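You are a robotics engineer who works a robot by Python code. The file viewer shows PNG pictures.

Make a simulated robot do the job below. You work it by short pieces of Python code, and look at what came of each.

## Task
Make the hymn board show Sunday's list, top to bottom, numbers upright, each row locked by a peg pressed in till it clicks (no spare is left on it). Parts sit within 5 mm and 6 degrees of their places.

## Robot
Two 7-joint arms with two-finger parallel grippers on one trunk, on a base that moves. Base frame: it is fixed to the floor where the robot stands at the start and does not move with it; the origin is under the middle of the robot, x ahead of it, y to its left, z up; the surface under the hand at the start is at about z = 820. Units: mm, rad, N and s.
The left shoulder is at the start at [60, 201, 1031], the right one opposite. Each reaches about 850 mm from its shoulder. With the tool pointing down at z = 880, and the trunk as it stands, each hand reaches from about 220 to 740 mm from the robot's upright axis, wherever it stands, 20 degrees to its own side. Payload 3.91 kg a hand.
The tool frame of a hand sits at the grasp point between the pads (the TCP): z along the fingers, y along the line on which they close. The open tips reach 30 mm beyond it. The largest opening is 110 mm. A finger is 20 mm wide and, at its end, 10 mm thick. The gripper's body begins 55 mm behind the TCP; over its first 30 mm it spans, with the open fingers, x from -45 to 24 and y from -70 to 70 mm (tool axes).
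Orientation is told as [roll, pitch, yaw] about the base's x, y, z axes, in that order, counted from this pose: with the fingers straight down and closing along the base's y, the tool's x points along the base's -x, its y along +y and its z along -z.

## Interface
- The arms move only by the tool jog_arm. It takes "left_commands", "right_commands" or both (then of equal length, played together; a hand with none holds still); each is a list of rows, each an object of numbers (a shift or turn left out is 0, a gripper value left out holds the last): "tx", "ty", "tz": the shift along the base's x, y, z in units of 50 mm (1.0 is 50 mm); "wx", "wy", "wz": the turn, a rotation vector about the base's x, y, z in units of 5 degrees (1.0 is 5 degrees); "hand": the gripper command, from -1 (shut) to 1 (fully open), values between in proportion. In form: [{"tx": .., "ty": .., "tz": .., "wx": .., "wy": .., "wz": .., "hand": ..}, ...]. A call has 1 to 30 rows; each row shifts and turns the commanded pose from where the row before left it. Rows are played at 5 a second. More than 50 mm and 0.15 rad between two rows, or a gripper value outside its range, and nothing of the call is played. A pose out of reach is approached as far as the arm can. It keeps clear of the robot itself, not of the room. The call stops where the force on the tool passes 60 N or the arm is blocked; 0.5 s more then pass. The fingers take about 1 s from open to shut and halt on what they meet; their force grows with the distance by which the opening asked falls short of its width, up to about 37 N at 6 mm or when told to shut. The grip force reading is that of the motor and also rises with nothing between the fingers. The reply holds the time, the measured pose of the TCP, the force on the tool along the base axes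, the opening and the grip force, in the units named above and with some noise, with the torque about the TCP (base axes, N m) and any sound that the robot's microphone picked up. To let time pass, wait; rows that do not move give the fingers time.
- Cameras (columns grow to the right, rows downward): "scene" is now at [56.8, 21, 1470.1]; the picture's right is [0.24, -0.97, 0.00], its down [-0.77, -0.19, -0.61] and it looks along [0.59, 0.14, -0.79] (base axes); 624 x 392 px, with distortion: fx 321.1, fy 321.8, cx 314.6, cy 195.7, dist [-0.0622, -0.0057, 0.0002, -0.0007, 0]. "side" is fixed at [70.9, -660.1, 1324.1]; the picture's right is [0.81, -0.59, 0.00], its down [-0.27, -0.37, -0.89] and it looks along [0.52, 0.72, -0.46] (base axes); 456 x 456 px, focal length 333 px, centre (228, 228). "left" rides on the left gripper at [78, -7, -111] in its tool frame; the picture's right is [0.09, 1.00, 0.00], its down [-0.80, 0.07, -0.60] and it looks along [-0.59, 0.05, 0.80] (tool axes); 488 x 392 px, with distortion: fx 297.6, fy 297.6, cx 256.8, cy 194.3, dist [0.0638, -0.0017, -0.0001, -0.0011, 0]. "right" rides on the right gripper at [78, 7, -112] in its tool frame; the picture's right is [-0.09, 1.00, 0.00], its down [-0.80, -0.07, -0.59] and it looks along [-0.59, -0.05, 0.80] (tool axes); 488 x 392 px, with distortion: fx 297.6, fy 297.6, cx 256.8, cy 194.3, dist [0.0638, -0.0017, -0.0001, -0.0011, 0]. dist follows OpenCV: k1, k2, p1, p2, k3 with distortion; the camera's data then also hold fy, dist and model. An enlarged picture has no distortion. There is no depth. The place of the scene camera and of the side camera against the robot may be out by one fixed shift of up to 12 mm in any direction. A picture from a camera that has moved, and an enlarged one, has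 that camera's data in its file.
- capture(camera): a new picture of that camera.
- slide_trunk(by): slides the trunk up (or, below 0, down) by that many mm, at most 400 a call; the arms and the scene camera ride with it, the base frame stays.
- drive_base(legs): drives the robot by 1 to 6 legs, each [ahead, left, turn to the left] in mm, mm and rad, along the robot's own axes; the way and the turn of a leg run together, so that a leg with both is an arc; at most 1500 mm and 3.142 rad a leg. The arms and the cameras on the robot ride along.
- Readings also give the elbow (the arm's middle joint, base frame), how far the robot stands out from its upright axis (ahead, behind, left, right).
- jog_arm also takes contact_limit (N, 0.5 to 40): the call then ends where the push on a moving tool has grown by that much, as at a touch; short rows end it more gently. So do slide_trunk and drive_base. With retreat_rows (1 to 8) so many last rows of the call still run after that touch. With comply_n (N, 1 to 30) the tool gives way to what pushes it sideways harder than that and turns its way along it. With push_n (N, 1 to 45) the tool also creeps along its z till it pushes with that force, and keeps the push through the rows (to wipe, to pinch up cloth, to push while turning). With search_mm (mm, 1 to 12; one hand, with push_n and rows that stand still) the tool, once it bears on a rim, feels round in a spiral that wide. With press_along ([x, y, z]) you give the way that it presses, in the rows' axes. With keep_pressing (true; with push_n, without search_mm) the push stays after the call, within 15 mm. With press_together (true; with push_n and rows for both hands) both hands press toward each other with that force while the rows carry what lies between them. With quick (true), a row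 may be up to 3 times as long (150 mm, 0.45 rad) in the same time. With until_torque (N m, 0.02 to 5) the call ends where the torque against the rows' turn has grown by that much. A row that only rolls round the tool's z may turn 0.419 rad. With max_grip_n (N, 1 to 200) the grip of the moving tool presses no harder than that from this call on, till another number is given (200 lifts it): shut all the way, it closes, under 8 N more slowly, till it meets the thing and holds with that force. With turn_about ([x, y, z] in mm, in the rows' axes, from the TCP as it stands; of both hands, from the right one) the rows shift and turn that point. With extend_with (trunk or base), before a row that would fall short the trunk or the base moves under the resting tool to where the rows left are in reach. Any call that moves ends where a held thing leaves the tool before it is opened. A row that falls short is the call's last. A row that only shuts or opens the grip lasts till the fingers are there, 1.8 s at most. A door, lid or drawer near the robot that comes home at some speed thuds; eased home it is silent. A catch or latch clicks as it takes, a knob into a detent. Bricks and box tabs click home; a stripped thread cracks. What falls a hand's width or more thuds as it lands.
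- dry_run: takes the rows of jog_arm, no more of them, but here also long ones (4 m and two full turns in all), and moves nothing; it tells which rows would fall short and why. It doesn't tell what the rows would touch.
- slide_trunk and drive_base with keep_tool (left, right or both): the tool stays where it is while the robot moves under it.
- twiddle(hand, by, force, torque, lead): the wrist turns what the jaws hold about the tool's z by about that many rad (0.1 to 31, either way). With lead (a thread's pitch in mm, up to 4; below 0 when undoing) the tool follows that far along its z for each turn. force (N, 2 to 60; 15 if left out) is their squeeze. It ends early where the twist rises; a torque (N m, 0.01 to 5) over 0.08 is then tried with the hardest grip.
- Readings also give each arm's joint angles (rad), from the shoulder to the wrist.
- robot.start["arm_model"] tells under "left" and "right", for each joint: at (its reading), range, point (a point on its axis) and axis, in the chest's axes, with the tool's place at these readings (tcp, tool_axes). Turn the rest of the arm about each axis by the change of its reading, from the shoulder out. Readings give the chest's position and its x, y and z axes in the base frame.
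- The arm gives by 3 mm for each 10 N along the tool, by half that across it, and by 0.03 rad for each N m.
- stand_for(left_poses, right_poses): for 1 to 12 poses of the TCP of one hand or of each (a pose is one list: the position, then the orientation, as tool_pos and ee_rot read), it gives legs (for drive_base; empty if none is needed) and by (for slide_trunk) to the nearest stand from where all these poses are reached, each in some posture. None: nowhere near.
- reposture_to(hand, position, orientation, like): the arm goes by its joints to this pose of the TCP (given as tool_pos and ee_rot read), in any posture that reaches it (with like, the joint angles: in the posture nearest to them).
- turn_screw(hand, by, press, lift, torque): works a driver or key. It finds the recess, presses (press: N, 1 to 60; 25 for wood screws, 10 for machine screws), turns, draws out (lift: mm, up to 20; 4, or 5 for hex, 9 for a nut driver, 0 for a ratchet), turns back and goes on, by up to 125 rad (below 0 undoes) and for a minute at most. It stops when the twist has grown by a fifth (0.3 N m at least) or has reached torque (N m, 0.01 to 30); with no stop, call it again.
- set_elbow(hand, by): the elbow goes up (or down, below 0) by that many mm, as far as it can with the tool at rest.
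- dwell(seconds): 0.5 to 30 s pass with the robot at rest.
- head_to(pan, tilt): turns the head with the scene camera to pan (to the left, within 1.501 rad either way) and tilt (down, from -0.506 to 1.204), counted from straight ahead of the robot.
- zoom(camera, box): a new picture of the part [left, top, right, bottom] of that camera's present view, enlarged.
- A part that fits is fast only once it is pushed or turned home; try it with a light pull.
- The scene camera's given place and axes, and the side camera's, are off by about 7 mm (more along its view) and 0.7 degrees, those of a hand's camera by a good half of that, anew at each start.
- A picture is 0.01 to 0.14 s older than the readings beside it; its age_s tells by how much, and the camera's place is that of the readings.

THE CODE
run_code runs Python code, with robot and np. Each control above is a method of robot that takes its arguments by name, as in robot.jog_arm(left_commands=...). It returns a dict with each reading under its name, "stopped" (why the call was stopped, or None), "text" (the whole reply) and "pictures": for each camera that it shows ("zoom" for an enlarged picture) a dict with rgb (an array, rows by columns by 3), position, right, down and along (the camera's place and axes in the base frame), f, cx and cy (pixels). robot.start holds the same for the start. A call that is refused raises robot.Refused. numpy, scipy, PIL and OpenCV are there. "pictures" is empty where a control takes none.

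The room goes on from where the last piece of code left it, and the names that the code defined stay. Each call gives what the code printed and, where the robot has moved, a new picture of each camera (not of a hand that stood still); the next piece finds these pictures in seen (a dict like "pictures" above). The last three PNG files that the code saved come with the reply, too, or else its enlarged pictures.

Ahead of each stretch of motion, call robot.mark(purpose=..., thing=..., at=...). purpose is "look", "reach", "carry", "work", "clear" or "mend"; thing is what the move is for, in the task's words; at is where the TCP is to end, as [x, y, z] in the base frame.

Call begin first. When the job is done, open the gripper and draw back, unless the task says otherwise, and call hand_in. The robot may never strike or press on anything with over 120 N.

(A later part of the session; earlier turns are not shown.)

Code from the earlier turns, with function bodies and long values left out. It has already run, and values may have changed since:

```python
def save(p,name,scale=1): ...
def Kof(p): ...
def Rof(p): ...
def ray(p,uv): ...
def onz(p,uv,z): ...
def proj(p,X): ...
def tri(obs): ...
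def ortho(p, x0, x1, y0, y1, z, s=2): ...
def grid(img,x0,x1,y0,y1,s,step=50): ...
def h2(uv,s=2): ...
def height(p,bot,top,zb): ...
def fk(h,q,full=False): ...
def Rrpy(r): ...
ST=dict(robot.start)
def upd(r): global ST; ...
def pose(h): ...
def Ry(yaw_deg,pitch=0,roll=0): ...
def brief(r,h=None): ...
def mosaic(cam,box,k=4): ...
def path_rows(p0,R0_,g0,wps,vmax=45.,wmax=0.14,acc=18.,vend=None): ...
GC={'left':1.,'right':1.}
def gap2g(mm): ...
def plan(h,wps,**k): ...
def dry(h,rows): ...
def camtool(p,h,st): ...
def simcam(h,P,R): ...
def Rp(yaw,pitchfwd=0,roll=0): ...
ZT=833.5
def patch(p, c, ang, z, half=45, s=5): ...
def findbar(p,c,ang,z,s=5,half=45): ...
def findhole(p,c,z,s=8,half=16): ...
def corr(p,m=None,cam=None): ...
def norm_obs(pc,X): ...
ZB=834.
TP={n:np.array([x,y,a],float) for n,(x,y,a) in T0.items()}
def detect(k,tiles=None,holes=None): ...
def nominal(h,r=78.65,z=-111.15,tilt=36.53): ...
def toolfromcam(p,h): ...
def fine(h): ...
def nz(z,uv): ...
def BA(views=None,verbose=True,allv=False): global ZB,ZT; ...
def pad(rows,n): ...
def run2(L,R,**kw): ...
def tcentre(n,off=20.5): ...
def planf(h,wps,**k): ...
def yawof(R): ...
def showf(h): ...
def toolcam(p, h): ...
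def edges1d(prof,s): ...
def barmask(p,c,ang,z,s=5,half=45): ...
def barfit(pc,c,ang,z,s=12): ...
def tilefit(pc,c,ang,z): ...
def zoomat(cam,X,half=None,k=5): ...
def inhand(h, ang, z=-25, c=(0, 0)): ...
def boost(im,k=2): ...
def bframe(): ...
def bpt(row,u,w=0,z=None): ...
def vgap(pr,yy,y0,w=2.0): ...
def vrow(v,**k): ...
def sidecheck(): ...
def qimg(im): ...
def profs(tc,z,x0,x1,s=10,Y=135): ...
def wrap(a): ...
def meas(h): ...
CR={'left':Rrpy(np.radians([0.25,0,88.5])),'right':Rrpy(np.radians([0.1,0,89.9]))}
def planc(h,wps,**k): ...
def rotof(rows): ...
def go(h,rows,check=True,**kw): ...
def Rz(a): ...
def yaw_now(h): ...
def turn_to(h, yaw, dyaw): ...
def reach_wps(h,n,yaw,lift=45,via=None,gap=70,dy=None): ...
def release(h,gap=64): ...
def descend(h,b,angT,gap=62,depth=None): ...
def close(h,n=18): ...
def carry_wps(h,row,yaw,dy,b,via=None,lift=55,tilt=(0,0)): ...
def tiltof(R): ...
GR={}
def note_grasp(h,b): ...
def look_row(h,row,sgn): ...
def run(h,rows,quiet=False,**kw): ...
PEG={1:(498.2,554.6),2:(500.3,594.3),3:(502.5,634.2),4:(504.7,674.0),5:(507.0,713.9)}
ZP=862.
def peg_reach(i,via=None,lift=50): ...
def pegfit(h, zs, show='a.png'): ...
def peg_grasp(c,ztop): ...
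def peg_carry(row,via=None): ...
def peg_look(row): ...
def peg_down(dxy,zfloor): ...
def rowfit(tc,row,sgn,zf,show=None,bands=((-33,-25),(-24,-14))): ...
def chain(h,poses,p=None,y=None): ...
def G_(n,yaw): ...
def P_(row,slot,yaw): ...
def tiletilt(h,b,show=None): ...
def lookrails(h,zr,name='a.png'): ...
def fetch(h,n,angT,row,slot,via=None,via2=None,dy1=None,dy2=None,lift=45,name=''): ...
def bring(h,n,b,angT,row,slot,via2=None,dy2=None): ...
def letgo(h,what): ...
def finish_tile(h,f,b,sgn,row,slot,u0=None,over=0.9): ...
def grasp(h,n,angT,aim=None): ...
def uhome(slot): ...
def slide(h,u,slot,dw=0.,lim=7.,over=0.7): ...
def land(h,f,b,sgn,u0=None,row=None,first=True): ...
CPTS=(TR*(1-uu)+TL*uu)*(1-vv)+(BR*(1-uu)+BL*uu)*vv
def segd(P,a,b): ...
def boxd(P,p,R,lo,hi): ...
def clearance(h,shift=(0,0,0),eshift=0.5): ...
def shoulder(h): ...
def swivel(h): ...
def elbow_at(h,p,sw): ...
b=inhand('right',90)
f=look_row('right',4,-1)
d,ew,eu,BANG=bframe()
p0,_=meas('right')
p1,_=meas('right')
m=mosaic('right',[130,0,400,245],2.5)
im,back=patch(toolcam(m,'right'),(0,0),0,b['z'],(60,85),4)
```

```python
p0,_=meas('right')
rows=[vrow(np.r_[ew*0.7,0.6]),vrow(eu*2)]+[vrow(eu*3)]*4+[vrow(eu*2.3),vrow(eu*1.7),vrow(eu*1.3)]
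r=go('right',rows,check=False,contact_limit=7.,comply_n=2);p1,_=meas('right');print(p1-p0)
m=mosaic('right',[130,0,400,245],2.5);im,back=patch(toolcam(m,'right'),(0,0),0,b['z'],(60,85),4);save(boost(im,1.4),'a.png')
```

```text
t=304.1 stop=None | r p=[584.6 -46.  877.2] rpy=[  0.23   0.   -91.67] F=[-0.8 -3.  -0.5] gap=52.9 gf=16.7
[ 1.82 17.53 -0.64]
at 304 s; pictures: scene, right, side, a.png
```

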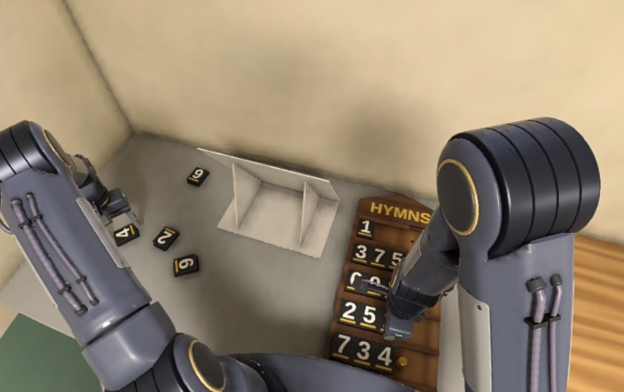

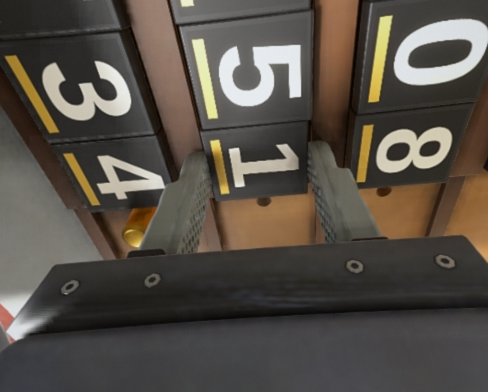

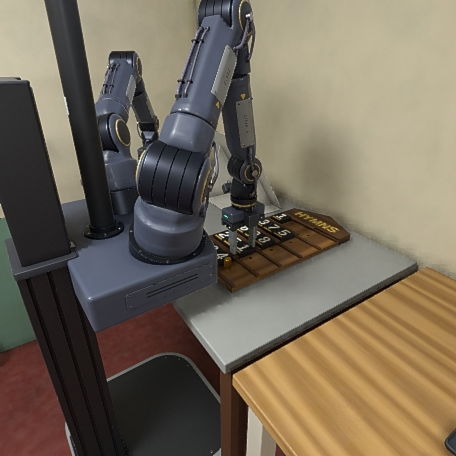

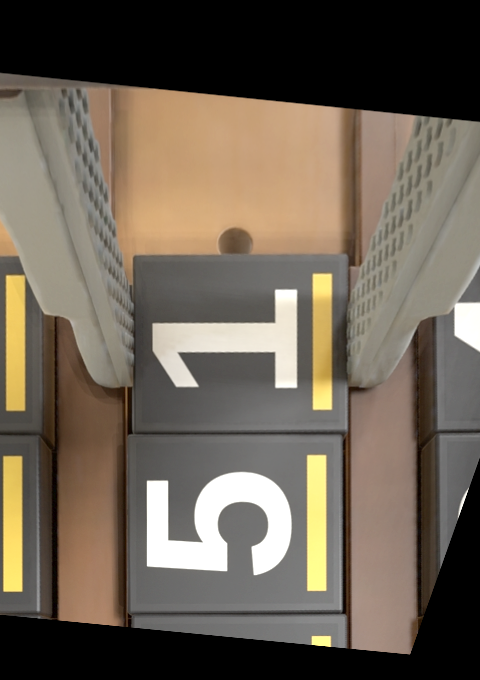

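```python
robot.mark(purpose='clear',thing='number tile 1 in the fourth row',at=[600,-400,1040]);release('right')
p0,_=meas('right')
r=go('right',planc('right',[dict(p=p0+[0,0,55],r=35,g=GC['right']),dict(p=[600,-400,1040],R=Ry(-50),g=1.)]))
robot.mark(purpose='reach',thing='number tile 4 for row 1',at=[*tcentre('4b'),ZT+25])
b=grasp('left','4b',90)
b,f=bring('left','4b',b,90,1,2,via2=[[605,400,920],[615,20,925]])
print(swivel('left'),clearance('left'))
```

```text
t=308.1 stop=None | r p=[ 600.2 -400.3 1040.7] rpy=[  0.29   0.4  -50.36] F=[-0.4  0.2  0. ] gap=109.3 gf=0.1
   in hand: centre [ 1.65 -0.56] ang 89.50 depth -8.95
   implied ZT 833.8
t=308.9 stop=None | l p=[659.8 674.1 862.1] rpy=[ 0.29  0.4  47.5 ] F=[-0.9  0.5  0.4] gap=62.4 gf=0.1
   in hand: centre [-0.59  1.43] ang 90.12 depth 3.69
t=309.7 stop=None | l p=[659.4 674.1 862.5] rpy=[ 0.11 -0.06 47.44] F=[0.1 0.5 0.5] gap=52.9 gf=16.8
   in hand: centre [-0.46  0.14] ang 89.91 depth 3.59
28
t=316.3 stop=None | l p=[ 811.5 -125.3  885.9] rpy=[  0.11   0.06 -91.04] F=[-0.4 -0.2  0. ] gap=53.3 gf=16.3
   fine [ 810.85 -125.88  886.46] [ -0.01   0.14 -91.01] q [-0.524, 1.489, 0.239, 0.782, -0.59, 1.15, -0.686] chest z 1134.8
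   in hand: centre [-0.41  0.14] ang 89.91 depth 3.38
   edges [(-119, -117.1), (-119, -117.2)]
   row {'y': 0.08, 'zf': -52.37, 'res': 0.05} world says y -0.3 zf -50.1 x -38.2 holes [([-39.5, -75.7], 9.6)] own [-39.07   0.99] tile tilt [0.06 0.03] yaw [  0.05   0.1  -91.03]
31.28379094919081 {'forearm': 112, 'wrist': 213, 'body': 233, 'cam': 147}
at 316 s; pictures: scene, right, left, side, a.png
```

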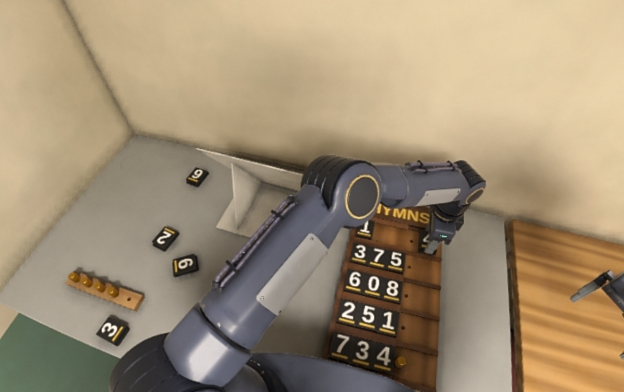

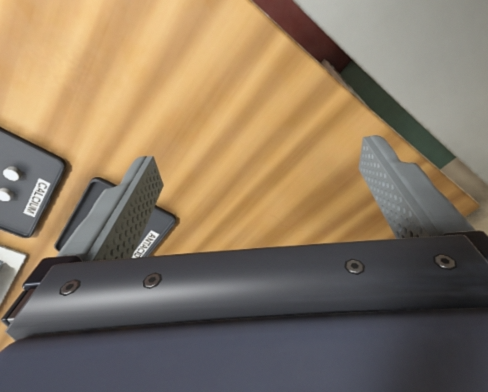

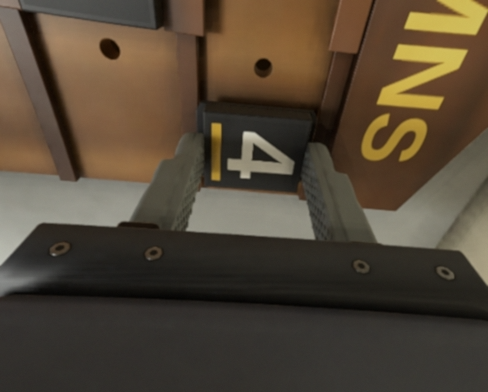

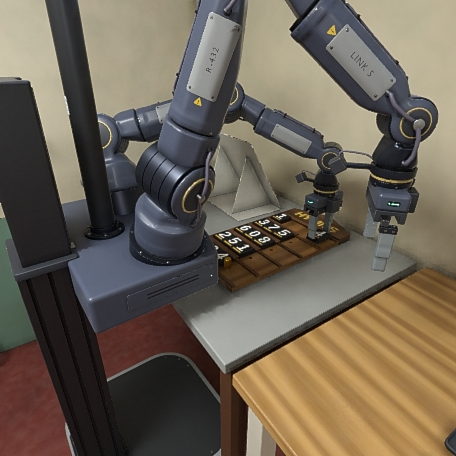

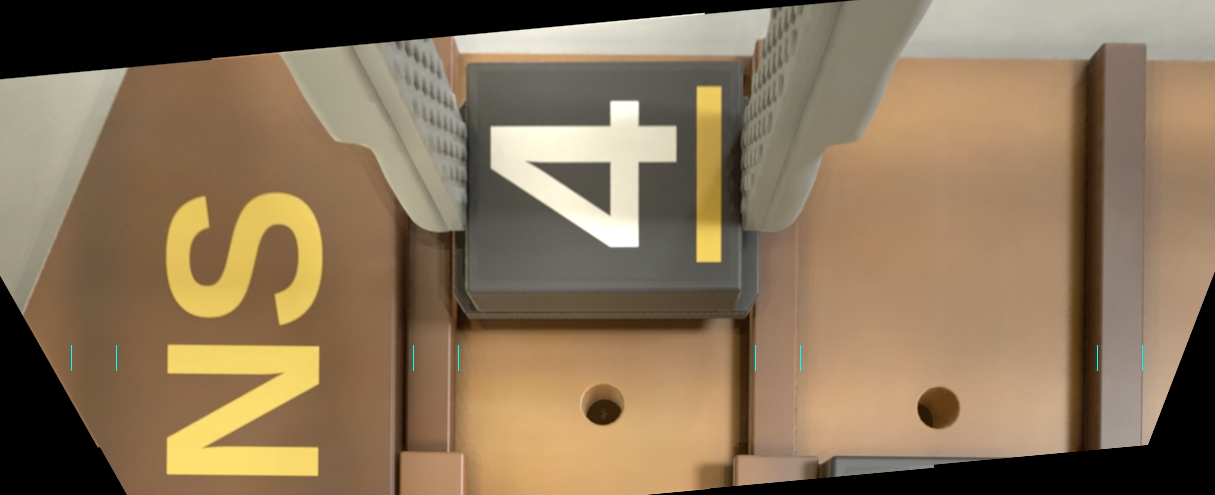

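```python
def row1fit(tc,sgn,zf):
    z=zf+8;cy,cz=tc['position'][1:];yy,pr,va=profs(tc,z,-60,-54);q=(pr[:,1]-pr[:,2])/np.maximum(pr[:,0],5);lr=np.log(np.maximum(pr[:,0],3));E=[]
    for w in(-29,29):
        o=int(np.sign(w));cand=np.nonzero(np.abs(yy-w)<3.5)[0];sc=[]
        for i in cand:
            a=i+o*np.arange(1,8);b_=i-o*np.arange(1,8);sc.append((q[a].mean()-q[b_].mean())*8+0.25*abs(lr[a].mean()-lr[b_].mean()))
        E.append(yy[cand[np.argmax(sc)]])
    hh=findhole(tc,(-35,-76),zf);c=np.mean(E)
    zf2=zf if hh is None else cz-(cz-zf)*(76.05-(c-cy))/(cy-hh['c'][1])
    print('   lips',np.round(E,1),'hole',hh and hh['c'][:2])
    yawerr=wrap(yawof(pose('left')[1])[2]-(BANG-90))
    return dict(y=round(float(c-57*np.tan(np.radians(yawerr))),2),zf=round(float(zf2),2))
print(row1fit(GR['tc'],-1,-51))
g=row1fit(GR['tc'],-1,-51)
if abs(g['y']-0.73)<0.6:
    f=dict(y=0.73,zf=-50.9,x=-38.6)
    u,e=land('left',f,b,-1,row=1)
    print(swivel('left'),clearance('left'),clearance('left',(0,98,0)))
```

```text
lips [-27.2  30.8] hole [-39.79 -75.09]
{'y': 1.42, 'zf': -49.0}
   lips [-27.2  30.8] hole [-39.79 -75.09]
at 316 s; pictures: none, as the robot has not moved
```

```python
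_r1=row1fit
def row1fit(tc,sgn,zf):
    g=_r1(tc,sgn,zf);g['y']-=0.3;g['zf']-=1.0;return g
f=dict(y=1.1,zf=-50.3,x=-38.6)
u,e=land('left',f,b,-1,row=1)
print(swivel('left'),clearance('left'),clearance('left',(0,98,0)))
e_,w_,D=elbow_at('left',bpt(1,81,0,877),swivel('left')+5);cl=segd(CPTS,e_,w_)-48;print('predicted',cl)
if abs(e)<2.6 and cl>25:
    slide('left',u,2,over=0.6);print(clearance('left'))
    m=mosaic('left',[130,0,400,245],2.5);im,back=patch(toolcam(m,'left'),(0,0),0,b['z'],(60,85),4);save(boost(im,1.4),'a.png')
```

```text
lips [-29.2  29.8] hole [-33.62 -75.84]
   again {'y': -0.38, 'zf': -48.22}
t=318.8 stop=stopped in row 7 (left hand): the force on the tool changed by as much as was asked; the commanded pose now lies on the row's line, as far along as the tool got | l p=[ 810.9 -105.9  877.9] rpy=[  0.11   0.06 -91.04] F=[ 1.   0.9 -0.5] gap=53.3 gf=16.5
   landed: dz -4.5 of -7.6, u -18.3, lateral -1.2 of -0.4
29.982943322715116 {'forearm': 103, 'wrist': 193, 'body': 213, 'cam': 127} {'forearm': 51, 'wrist': 95, 'body': 115, 'cam': 29}
predicted 43.238044199349346
at 319 s; pictures: scene, left, side, 1102_zoom.png, 1103_zoom.png, 1104_zoom.png
```

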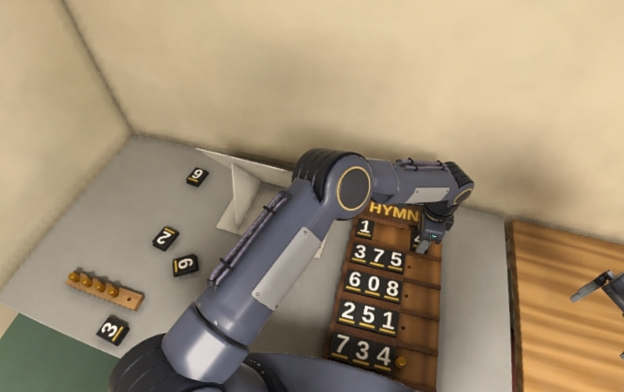

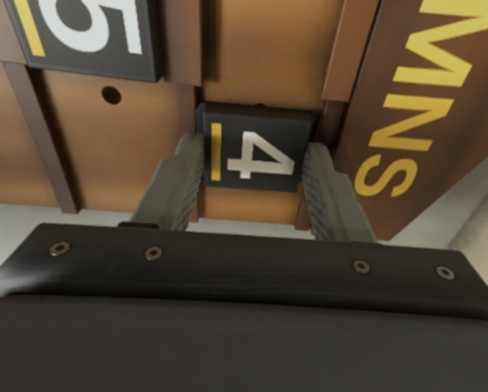

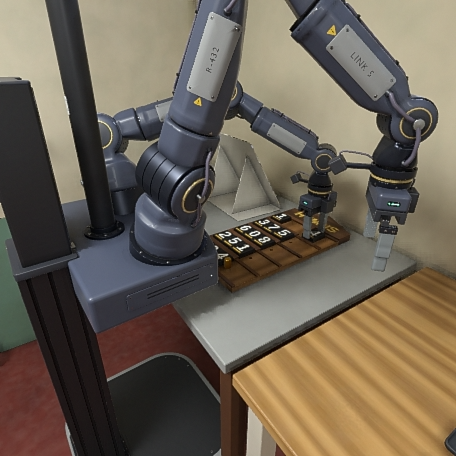

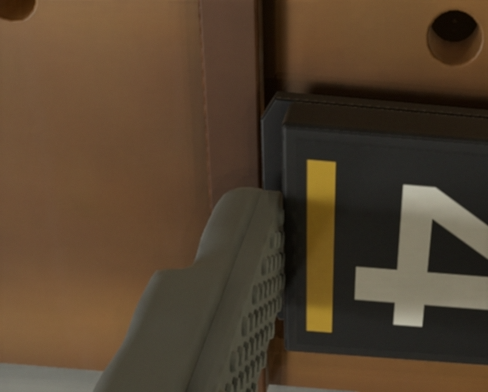

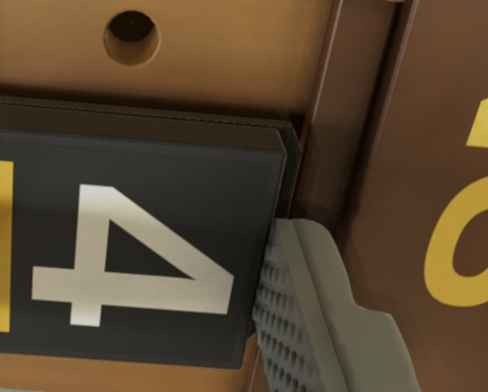

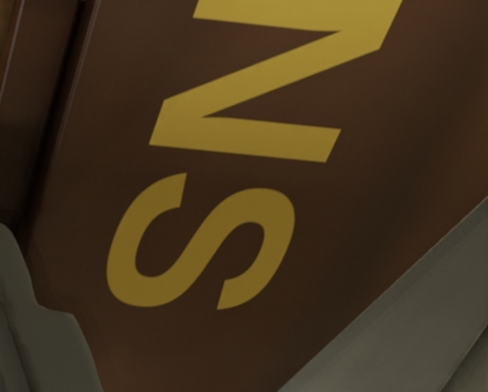

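```python
m=mosaic('left',[0,20,488,200],3);tc=toolcam(m,'left');hh=findhole(tc,(-18,-76),-40.6);print(hh,meas('left')[0])
yy,pr,va=profs(tc,-32.6,-50,-40);g_=np.abs(np.gradient(pr.sum(1)));print([round(yy[np.argmax(g_*(abs(yy-w)<2.5))],1) for w in(-29,29,-47)])
if meas('left')[0][2]<879 and hh and abs(hh['c'][1]+76)<1.6:
    slide('left',u,2,over=0.6);print(clearance('left'))
    m=mosaic('left',[130,0,400,245],2.5);im,back=patch(toolcam(m,'left'),(0,0),0,b['z'],(60,85),4);save(boost(im,1.4),'a.png')
```

```text
{'c': array([-20.7 , -74.57, -40.6 ]), 'd': 9.318115234375} [ 811.01 -105.7   878.15]
[np.float64(-27.2), np.float64(30.2), np.float64(-49.2)]
t=323.5 stop=None | l p=[815.4  -6.9 878.3] rpy=[  0.06   0.06 -91.04] F=[-0.1  0.1  0.4] gap=53.3 gf=16.7
   slid to u 80.4 (home 80.8), lateral 1.8 dz -0.7 tilt [ 0.07 -0.01]
{'forearm': 55, 'wrist': 94, 'body': 114, 'cam': 28}
at 324 s; pictures: scene, left, side, a.png
```

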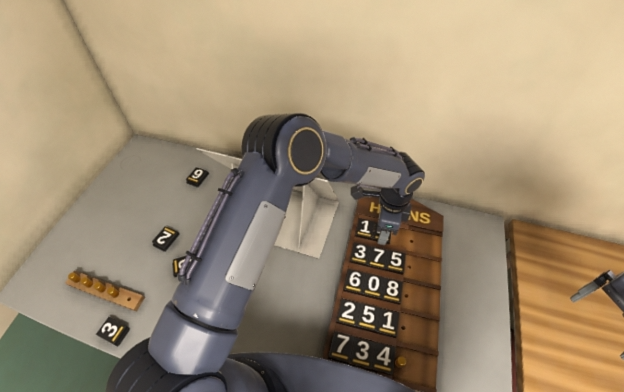

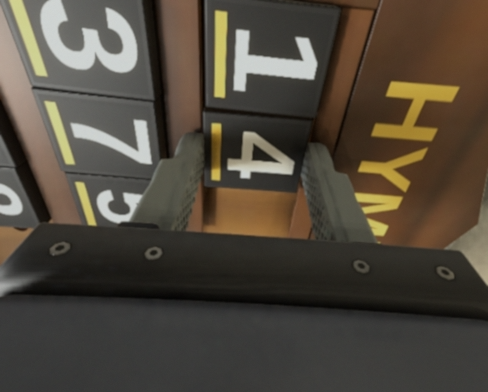

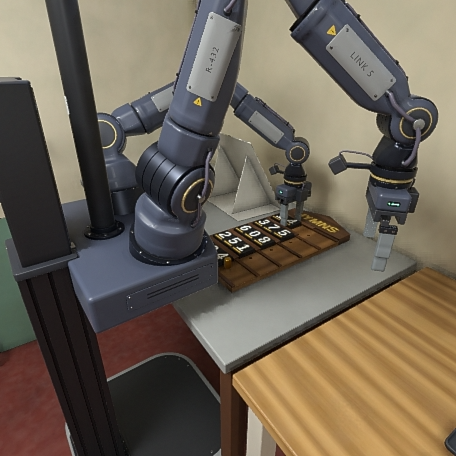

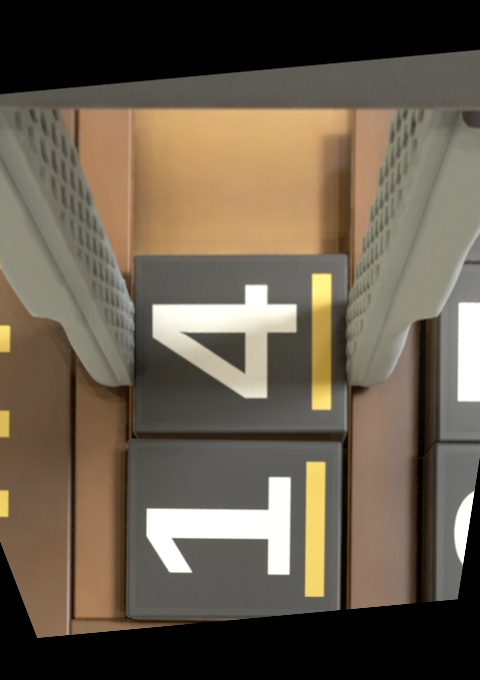

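```python
CR['left']=Rrpy(np.radians([0,0,-91.15]))
letgo('left','number tile 4 in the top row')
b,f=fetch('left','2a',90,1,3,via=[[610,-15,925],[600,440,922]],via2=[[600,420,920],[615,20,925]],dy1=wrap(TP['2a'][2]-90)-yaw_now('left'))
print(swivel('left'),clearance('left'),row1fit(GR['tc'],-1,-51))
```

```text
t=330.5 stop=None | l p=[676.  555.2 875.8] rpy=[ 0.    0.17 77.92] F=[ 0.3 -0.6 -0.3] gap=70.4 gf=0.2
   fine [673.79 555.09 876.13] [-0.01  0.23 77.86] q [0.433, 0.74, -0.476, 1.604, 0.115, 0.613, 0.531] chest z 1134.8
   in hand: centre [ 1.86 -0.71] ang 89.74 depth -10.65
   implied ZT 835.3
t=331.6 stop=None | l p=[675.6 559.4 860.3] rpy=[ 0.29  0.29 77.35] F=[0.9 0.1 0.2] gap=62.1 gf=0.1
   in hand: centre [-1.47  0.44] ang 90.21 depth 4.67
t=332.4 stop=None | l p=[676.  558.4 861.6] rpy=[ 0.29  0.29 77.35] F=[ 0.2  0.  -0.4] gap=62.1 gf=0.0
   in hand: centre [-0.54  1.37] ang 90.22 depth 3.00
t=333.4 stop=None | l p=[675.8 558.4 861.9] rpy=[ 0.29  0.34 77.41] F=[-0.6  0.5  1.4] gap=53.1 gf=17.0
   in hand: centre [-1.14  0.13] ang 89.85 depth 2.83
29
t=340.2 stop=None | l p=[ 812.4 -122.4  885.9] rpy=[  0.11   0.11 -91.56] F=[-0.5 -0.1 -0.1] gap=53.1 gf=16.4
   fine [ 813.01 -121.95  885.72] [  0.08   0.18 -91.39] q [-0.522, 1.48, 0.222, 0.796, -0.576, 1.141, -0.702] chest z 1135.5
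   in hand: centre [-1.11  0.14] ang 89.86 depth 2.71
   edges [(-119, -118.7), (-43, -42.9), (-119, -118.7)]
   row {'y': -0.3, 'zf': -50.32, 'res': 0.0} world says y -1.8 zf -49.7 x -34.8 holes [([-35.2, -76.6], 9.5)] own [-35.54  -0.7 ] tile tilt [-0.27  0.15] yaw [  0.1    0.15 -91.48]
   lips [-29.1  29.2] hole [-35.02 -76.88]
30.9422361598539 {'forearm': 111, 'wrist': 210, 'body': 230, 'cam': 144} {'y': -0.06999999999999998, 'zf': -49.86}
at 340 s; pictures: scene, left, side, a.png
```

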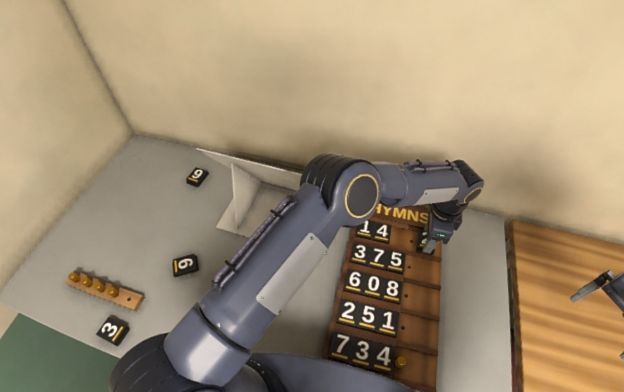

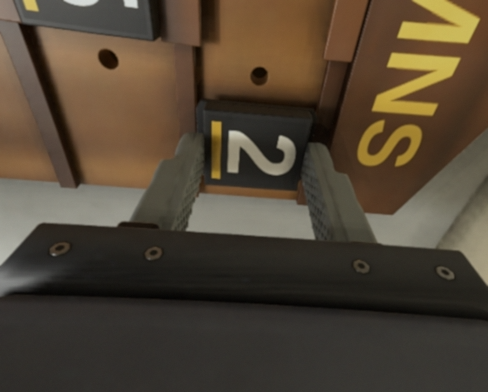

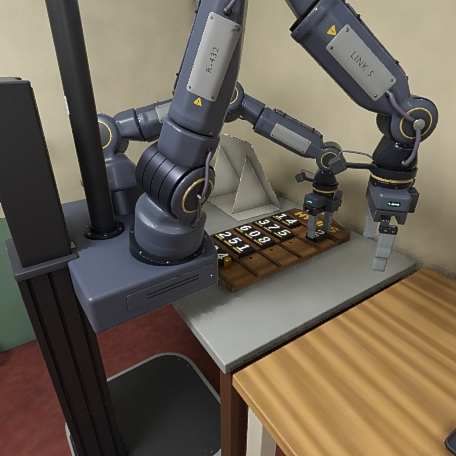

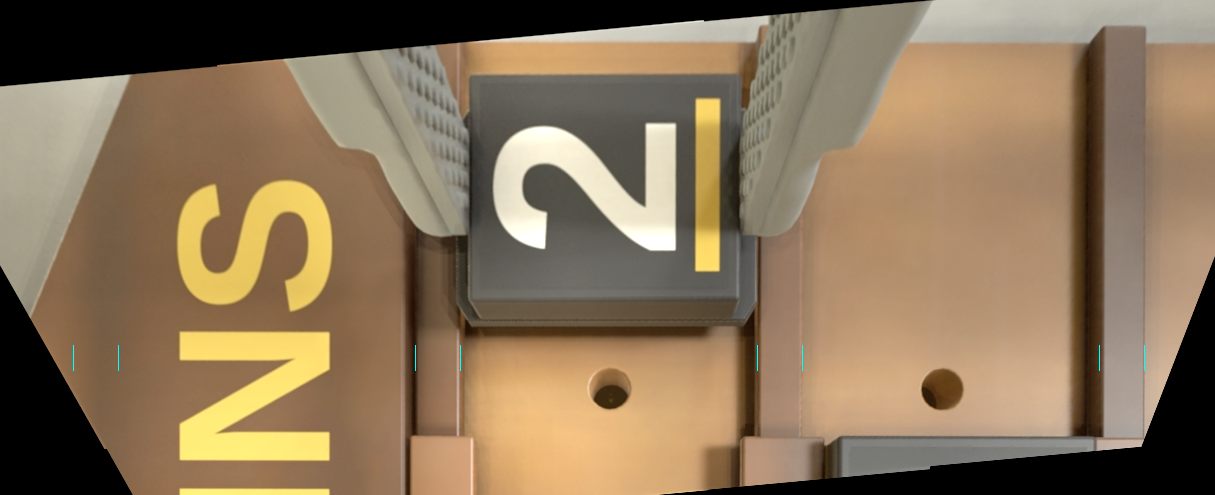

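```python
f=dict(y=-0.1,zf=-50.1,x=-35.4)
u,e=land('left',f,b,-1,row=1)
if meas('left')[0][2]<879.8:
    slide('left',u,3,over=1.3)
    m=mosaic('left',[130,0,400,245],2.5);im,back=patch(toolcam(m,'left'),(0,0),0,b['z'],(60,85),4);save(boost(im,1.4),'a.png')
```

```text
lips [-29.1  28. ] hole [-30.03 -76.11]
   again {'y': -0.6699999999999999, 'zf': -50.1}
   lips [-28.4  29.4] hole [-23.71 -76.19]
   again {'y': 0.33, 'zf': -47.63}
t=343.7 stop=stopped in row 7 (left hand): the force on the tool changed by as much as was asked; the commanded pose now lies on the row's line, as far along as the tool got | l p=[ 810.8 -105.   878.1] rpy=[  0.11   0.23 -91.56] F=[1.3 0.5 0.7] gap=53.1 gf=16.0
   landed: dz -6.3 of -6.3, u -17.1, lateral -1.5 of 0.2
t=346.6 stop=None | l p=[813.3 -52.6 877.8] rpy=[  0.11   0.11 -91.56] F=[ 0.9 -2.5 -0.2] gap=53.1 gf=16.3
   slid to u 35.8 (home 35.8), lateral 1.5 dz -0.3 tilt [-0.27  0.12]
at 347 s; pictures: scene, left, side, a.png
```

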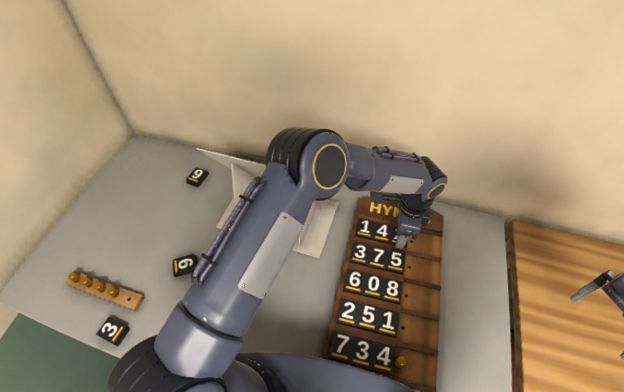

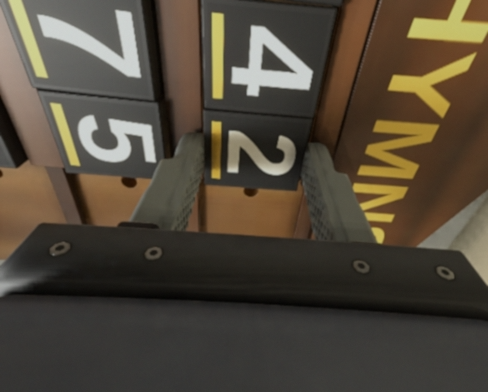

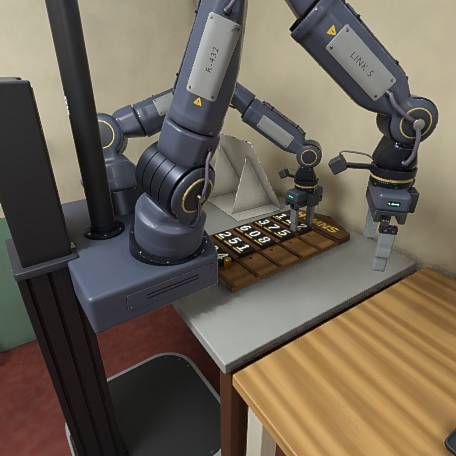

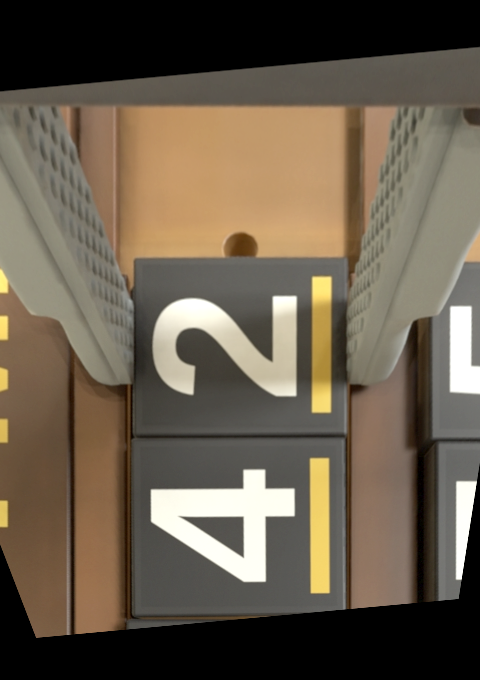

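```python
def peg_fetch(i,row,via,via2,lift=50):
    h='left';p0,_=meas(h);hv=np.r_[PEG[i],ZP+30+12];yaw=BANG+90;y0=yaw_now(h);dy=yaw-y0
    pts=[p0+[0,0,lift]]+[np.array(v,float) for v in via]+[hv+[0,0,30]];L=np.r_[0,np.cumsum([np.linalg.norm(b_-a) for a,b_ in zip(pts[:-1],pts[1:])])]
    wps=[dict(p=pts[0],r=30,g=GC[h])]+[dict(p=p,R=Ry(y0+dy*l/L[-1]),r=80 if l<L[-1] else 28,g=gap2g(40)) for p,l in zip(pts[1:],L[1:])]+[dict(p=hv,v=22)]
    robot.mark(purpose='reach',thing='peg for row %d'%row,at=[*PEG[i],ZP+12])
    r=go(h,planc(h,wps)+[dict(tx=0.)])
    if r['stopped']: raise RuntimeError('stopped')
    p,_=meas(h);c=pegfit(h,ZP-2-p[2],'c.png')+[0.2,0]
    if np.abs(c).max()>3.7: raise RuntimeError('peg not as expected')
    pg,Rg=peg_grasp(c*0.8,ZP-p[2]);print('   grasp at',pg)
    if not 15.5<ST['left_finger_gap']<18.5: raise RuntimeError('grip')
    GR['pegz']=pg[2]
    peg_carry(row,via=via2);GR['pc']=pegfit(h,ZP-2-pg[2]);X,hh,tc=peg_look(row);return X,hh
letgo('left','number tile 2 in the top row')
X,hh=peg_fetch(2,1,via=[[620,-20,928],[590,300,932]],via2=[[590,300,942],[625,10,942]]);print(clearance('left'))
```

```text
t=354.0 stop=None | l p=[498.6 596.9 902.3] rpy=[ 0.    0.06 88.46] F=[0.  0.6 0.1] gap=40.2 gf=0.1
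   peg at -1.8 -2.6 score 0.19
t=356.3 stop=None | l p=[503.  594.8 874.9] rpy=[ 0.29  0.17 88.52] F=[-0.2  0.5 -0.4] gap=16.1 gf=36.9
   grasp at [502.42 595.08 874.89]
t=362.1 stop=None | l p=[811.8 -89.2 906.4] rpy=[ 0.29  0.06 88.41] F=[-0.8 -0.6 -1. ] gap=16.1 gf=37.2
   fine [811.51 -88.93 905.54] [ 0.19  0.03 88.44] q [-0.799, 1.412, -0.52, 0.951, 0.276, 1.051, 2.04] chest z 1136.4
   peg at 2.0 -0.2 score 0.29
   world hole [  1.72  -0.11 -69.85] seen {'c': array([  1.74,  -1.38, -69.85]), 'd': 8.745485782623291}
{'forearm': 154, 'wrist': 178, 'body': 177, 'cam': 263}
at 362 s; pictures: scene, left, side, c.png, a.png, b.png
```

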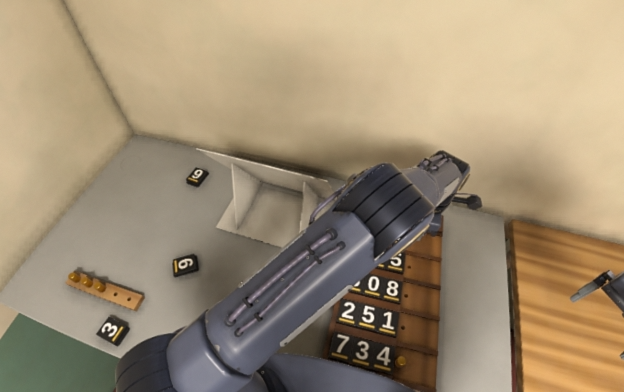

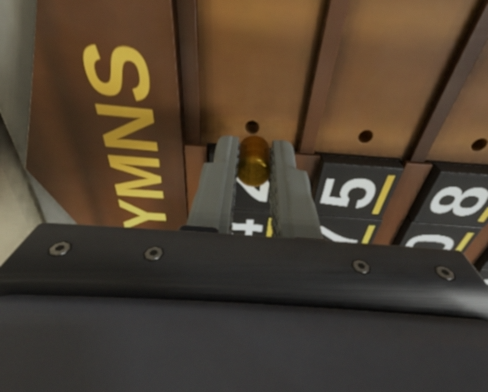

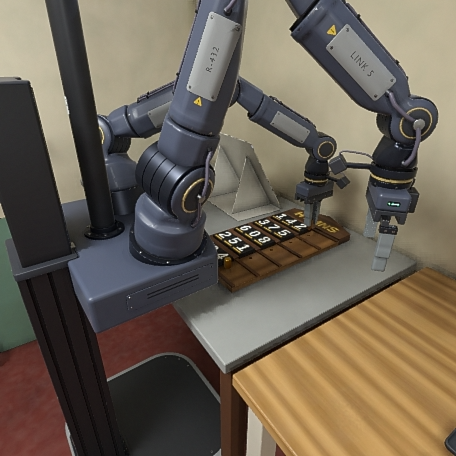

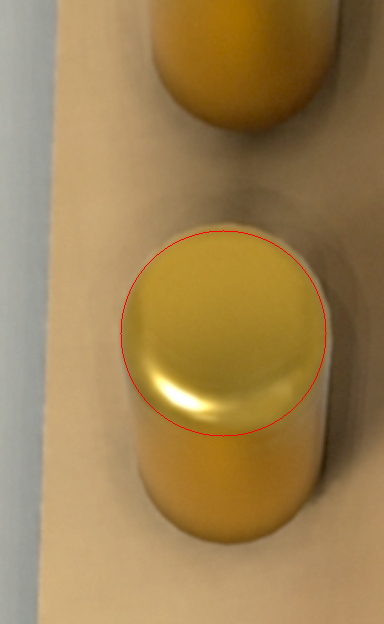

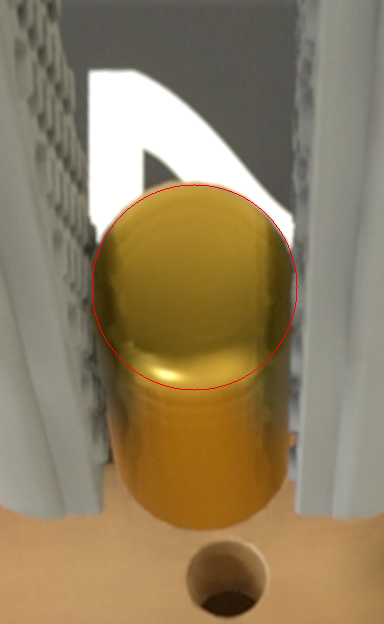

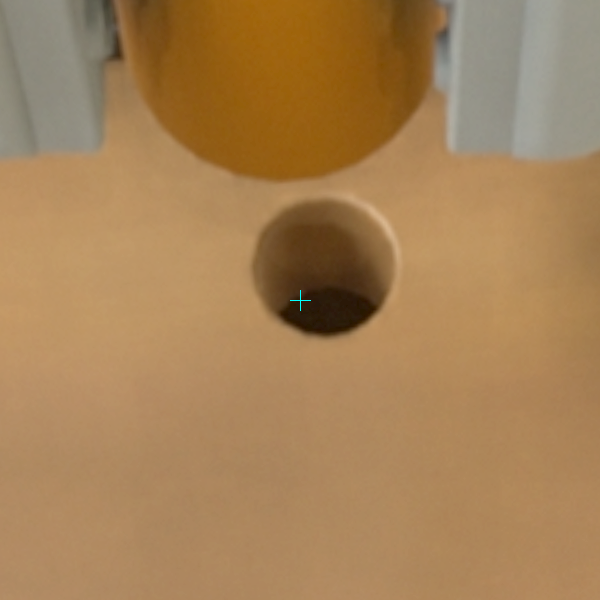

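```python
def peg_seat(row,dxy,zfloor):
    h='left';lat=(Rz(yaw_now(h))@np.r_[dxy,0])[:2];G=(835.5-GR['pegz'])-zfloor
    rows=[vrow(np.r_[lat*.35,-3]),vrow(np.r_[lat*.45,-4.5]),vrow(np.r_[lat*.2,-4.5]),vrow([0,0,-(G-12-14)])]+[vrow([0,0,-2.5])]*3+[vrow([0,0,-1.2])]*5
    p0,_=meas(h);r=go(h,rows,check=False,contact_limit=6.0);p1,_=meas(h);print('   down %.1f of %.1f'%(p0[2]-p1[2],G),'at',p1)
    if G-(p0[2]-p1[2])>7.0: raise RuntimeError('pin not in the hole')
    robot.mark(purpose='work',thing='press the peg of row %d till it clicks, then a light pull'%row,at=bpt(row,0,0,GR['pegz']).tolist())
    r=run(h,[dict(tx=0.)]*7,push_n=22);snap='snap' in r['text'] or 'click' in r['text'];F=r['left_wrist_force'][2];z1=meas(h)[0][2];print('   snap',snap,'z',z1)
    if not snap: raise RuntimeError('no click')
    k=2.3
    for it in range(4):
        dz=(F-0.5)/2.3 if it==0 else min(3.0,(F+3.5)/2.8)
        r=run(h,[dict(tz=dz/100),dict(tz=dz/100),dict(tx=0.),dict(tx=0.),dict(tx=0.)],quiet=True);F=r['left_mean force'][2];print('   up %.1f F %.1f z %.1f'%(dz,F,meas(h)[0][2]))
        if F<-2: break
    z=zoomat('side',meas(h)[0]+[0,0,-30],k=6);save(z,'c.png',1.5)
    return F<-2 and meas(h)[0][2]-z1<2.5
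ok=peg_seat(1,[0.2,-1.5],X[2]);print(ok)
```

```text
t=364.7 stop=None | l p=[812.7 -88.4 878.8] rpy=[ 0.17  0.06 88.41] F=[-0.5 -0.3  4.3] gap=16.1 gf=37.5
   down 26.4 of 30.5 at [813.25 -88.78 879.57]
t=366.3 stop=None | l p=[812.  -89.6 874.4] rpy=[ 0.06 -0.17 88.41] F=[-2.1  4.9 22.1] gap=16.1 gf=36.6
   >> ['heard: snap']
   snap True z 874.6323234769332
   up 9.4 F 0.5 z 874.7
   up 1.4 F -2.7 z 874.7
True
at 369 s; pictures: scene, left, side, c.png
```

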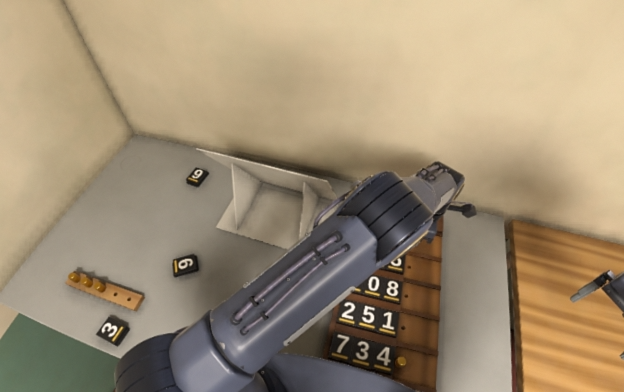

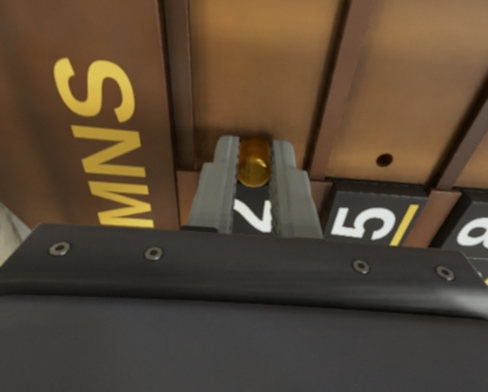

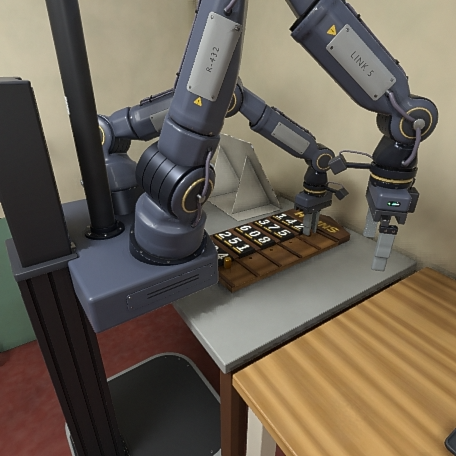

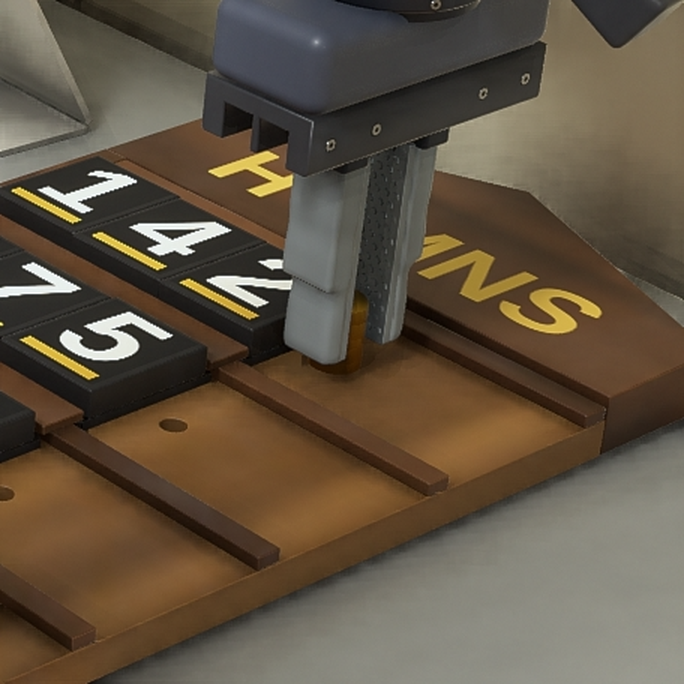

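```python
def peg_letgo(row):
    robot.mark(purpose='clear',thing='peg of row %d'%row,at=(pose('left')[0]+[0,0,50]).tolist());release('left',34)
peg_letgo(1)
X,hh=peg_fetch(3,2,via=[[620,-20,930],[590,300,932]],via2=[[590,300,942],[620,20,942]],lift=55)
```

```text
t=375.3 stop=None | l p=[502.7 636.2 903.7] rpy=[ 0.17  0.11 88.46] F=[ 0.3  0.  -0.3] gap=40.6 gf=0.0
   peg at 0.6 -0.6 score 0.19
t=377.1 stop=None | l p=[503.2 633.7 873.8] rpy=[ 0.4   0.29 88.46] F=[ 0.4 -0.1  0.4] gap=16.4 gf=36.7
   grasp at [503.31 632.89 873.23]
t=383.0 stop=None | l p=[733.9 -84.3 906.7] rpy=[ 0.4   0.17 88.46] F=[ 0.5 -0.2 -0.4] gap=16.4 gf=36.9
   fine [735.46 -84.65 908.3 ] [ 0.39  0.29 88.55] q [-0.902, 1.258, -0.426, 1.311, 0.199, 0.853, 2.124] chest z 1135.9
   peg at 3.0 -0.2 score 0.29
   world hole [ -0.96  -1.21 -71.39] seen {'c': array([  0.24,  -2.07, -71.39]), 'd': 9.035731792449951}
at 383 s; pictures: scene, left, side, c.png, a.png, b.png
```

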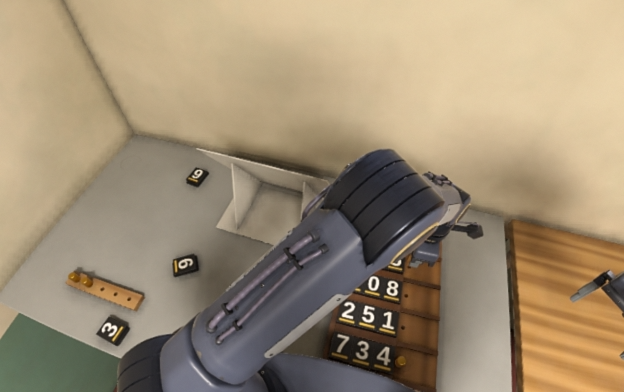

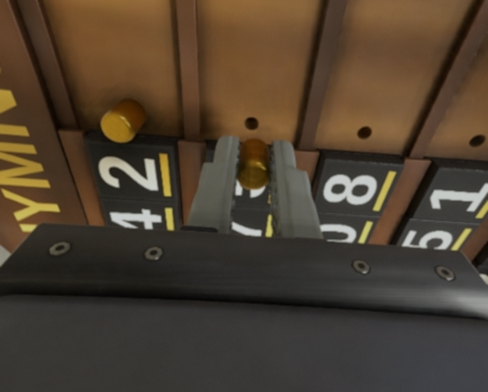

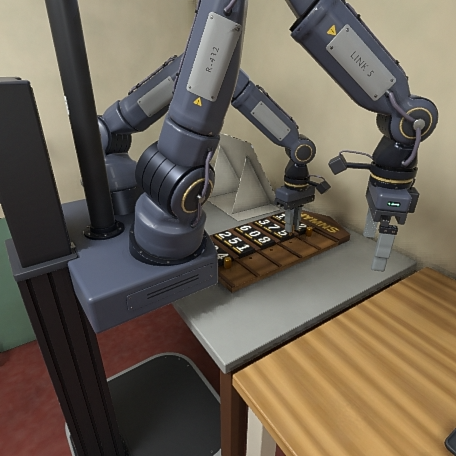

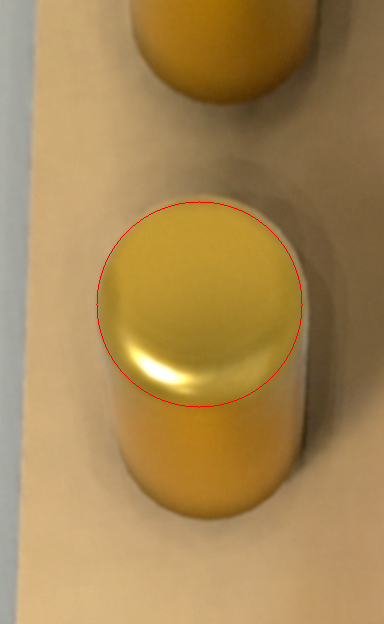

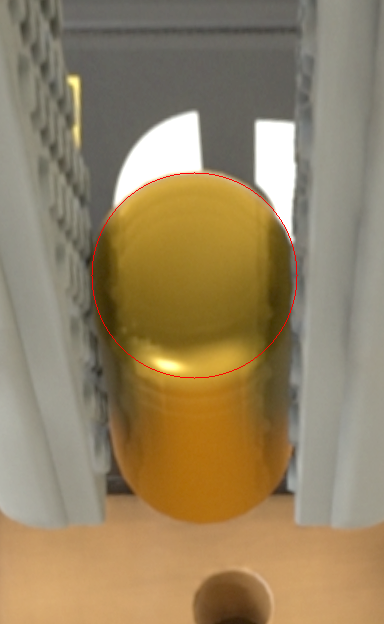

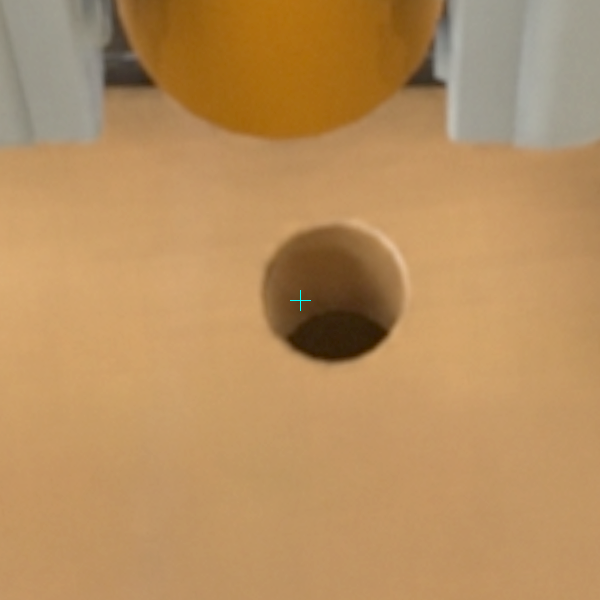

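```python
ok=peg_seat(2,[-2.0,-1.8],X[2]);print(ok)
```

```text
t=386.0 stop=stopped in row 12 (left hand): the force on the tool changed by as much as was asked; the commanded pose now lies on the row's line, as far along as the tool got | l p=[737.3 -87.4 878.6] rpy=[ 0.57  0.34 88.52] F=[-0.5 -2.2 -0.3] gap=16.4 gf=37.1
   down 29.0 of 33.7 at [737.06 -87.17 878.49]
t=387.7 stop=None | l p=[737.4 -87.3 873.9] rpy=[ 0.23  0.34 88.58] F=[-3.9 -1.5 20.6] gap=16.4 gf=36.8
   >> ['heard: snap']
   snap True z 874.1763518453027
   up 8.7 F -0.6 z 873.0
   up 1.1 F -3.1 z 873.1
True
at 390 s; pictures: scene, left, side, c.png
```

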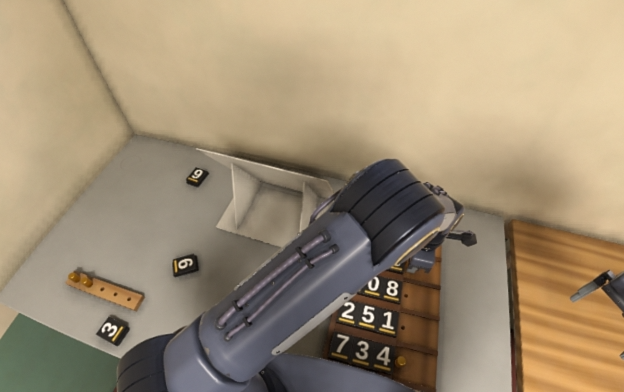

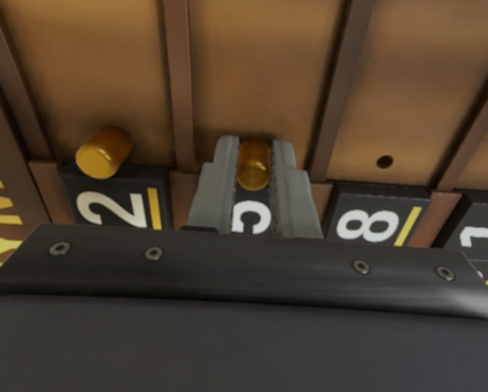

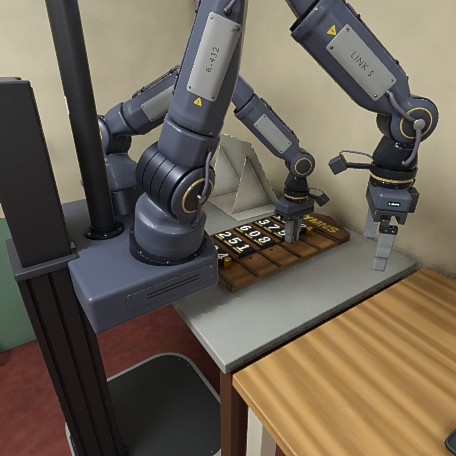

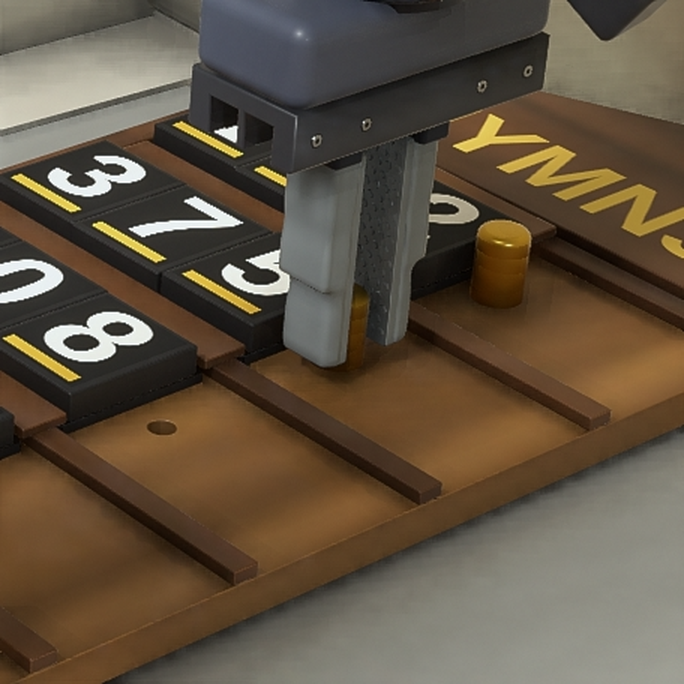

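```python
PEG[4]=(PEG[4][0],PEG[4][1]+0.0)
def peg_grasp(c,ztop):
    h='left';p,R=meas(h);dv=Rz(yaw_now(h))@np.r_[c+[1.3,0],0]+[0,0,(30+ztop)-17.3]
    rows=path_rows(p,CR[h],GC[h],[dict(p=p+dv,g=gap2g(28),v=12)],acc=8)
    go(h,rows+[dict(tx=0.),dict(hand=-1.)],check=False,max_grip_n=200);return meas(h)
peg_letgo(2)
X,hh=peg_fetch(4,3,via=[[615,40,930],[585,320,932]],via2=[[590,300,942]],lift=55)
```

```text
t=396.7 stop=None | l p=[503.8 675.7 901.6] rpy=[ 0.34 -0.06 88.41] F=[-0.6 -0.2  0.8] gap=40.4 gf=0.0
   peg at -1.2 -1.8 score 0.19
t=398.6 stop=None | l p=[506.9 675.7 875.5] rpy=[ 0.29  0.   88.41] F=[-1.   0.3  0.7] gap=16.6 gf=37.1
   grasp at [506.96 675.98 876.05]
t=404.5 stop=None | l p=[659.2 -83.2 906.7] rpy=[ 0.29  0.06 88.41] F=[ 0.2 -0.5 -0.7] gap=16.6 gf=36.5
   fine [658.72 -83.04 906.96] [ 0.31  0.24 88.48] q [-0.998, 1.159, -0.347, 1.573, 0.129, 0.7, 2.258] chest z 1135.1
   peg at 1.0 -0.2 score 0.28
   world hole [ -0.43  -0.97 -70.72] seen {'c': array([  0.68,  -1.83, -70.72]), 'd': 8.819727420806885}
at 404 s; pictures: scene, left, side, c.png, a.png, b.png
```

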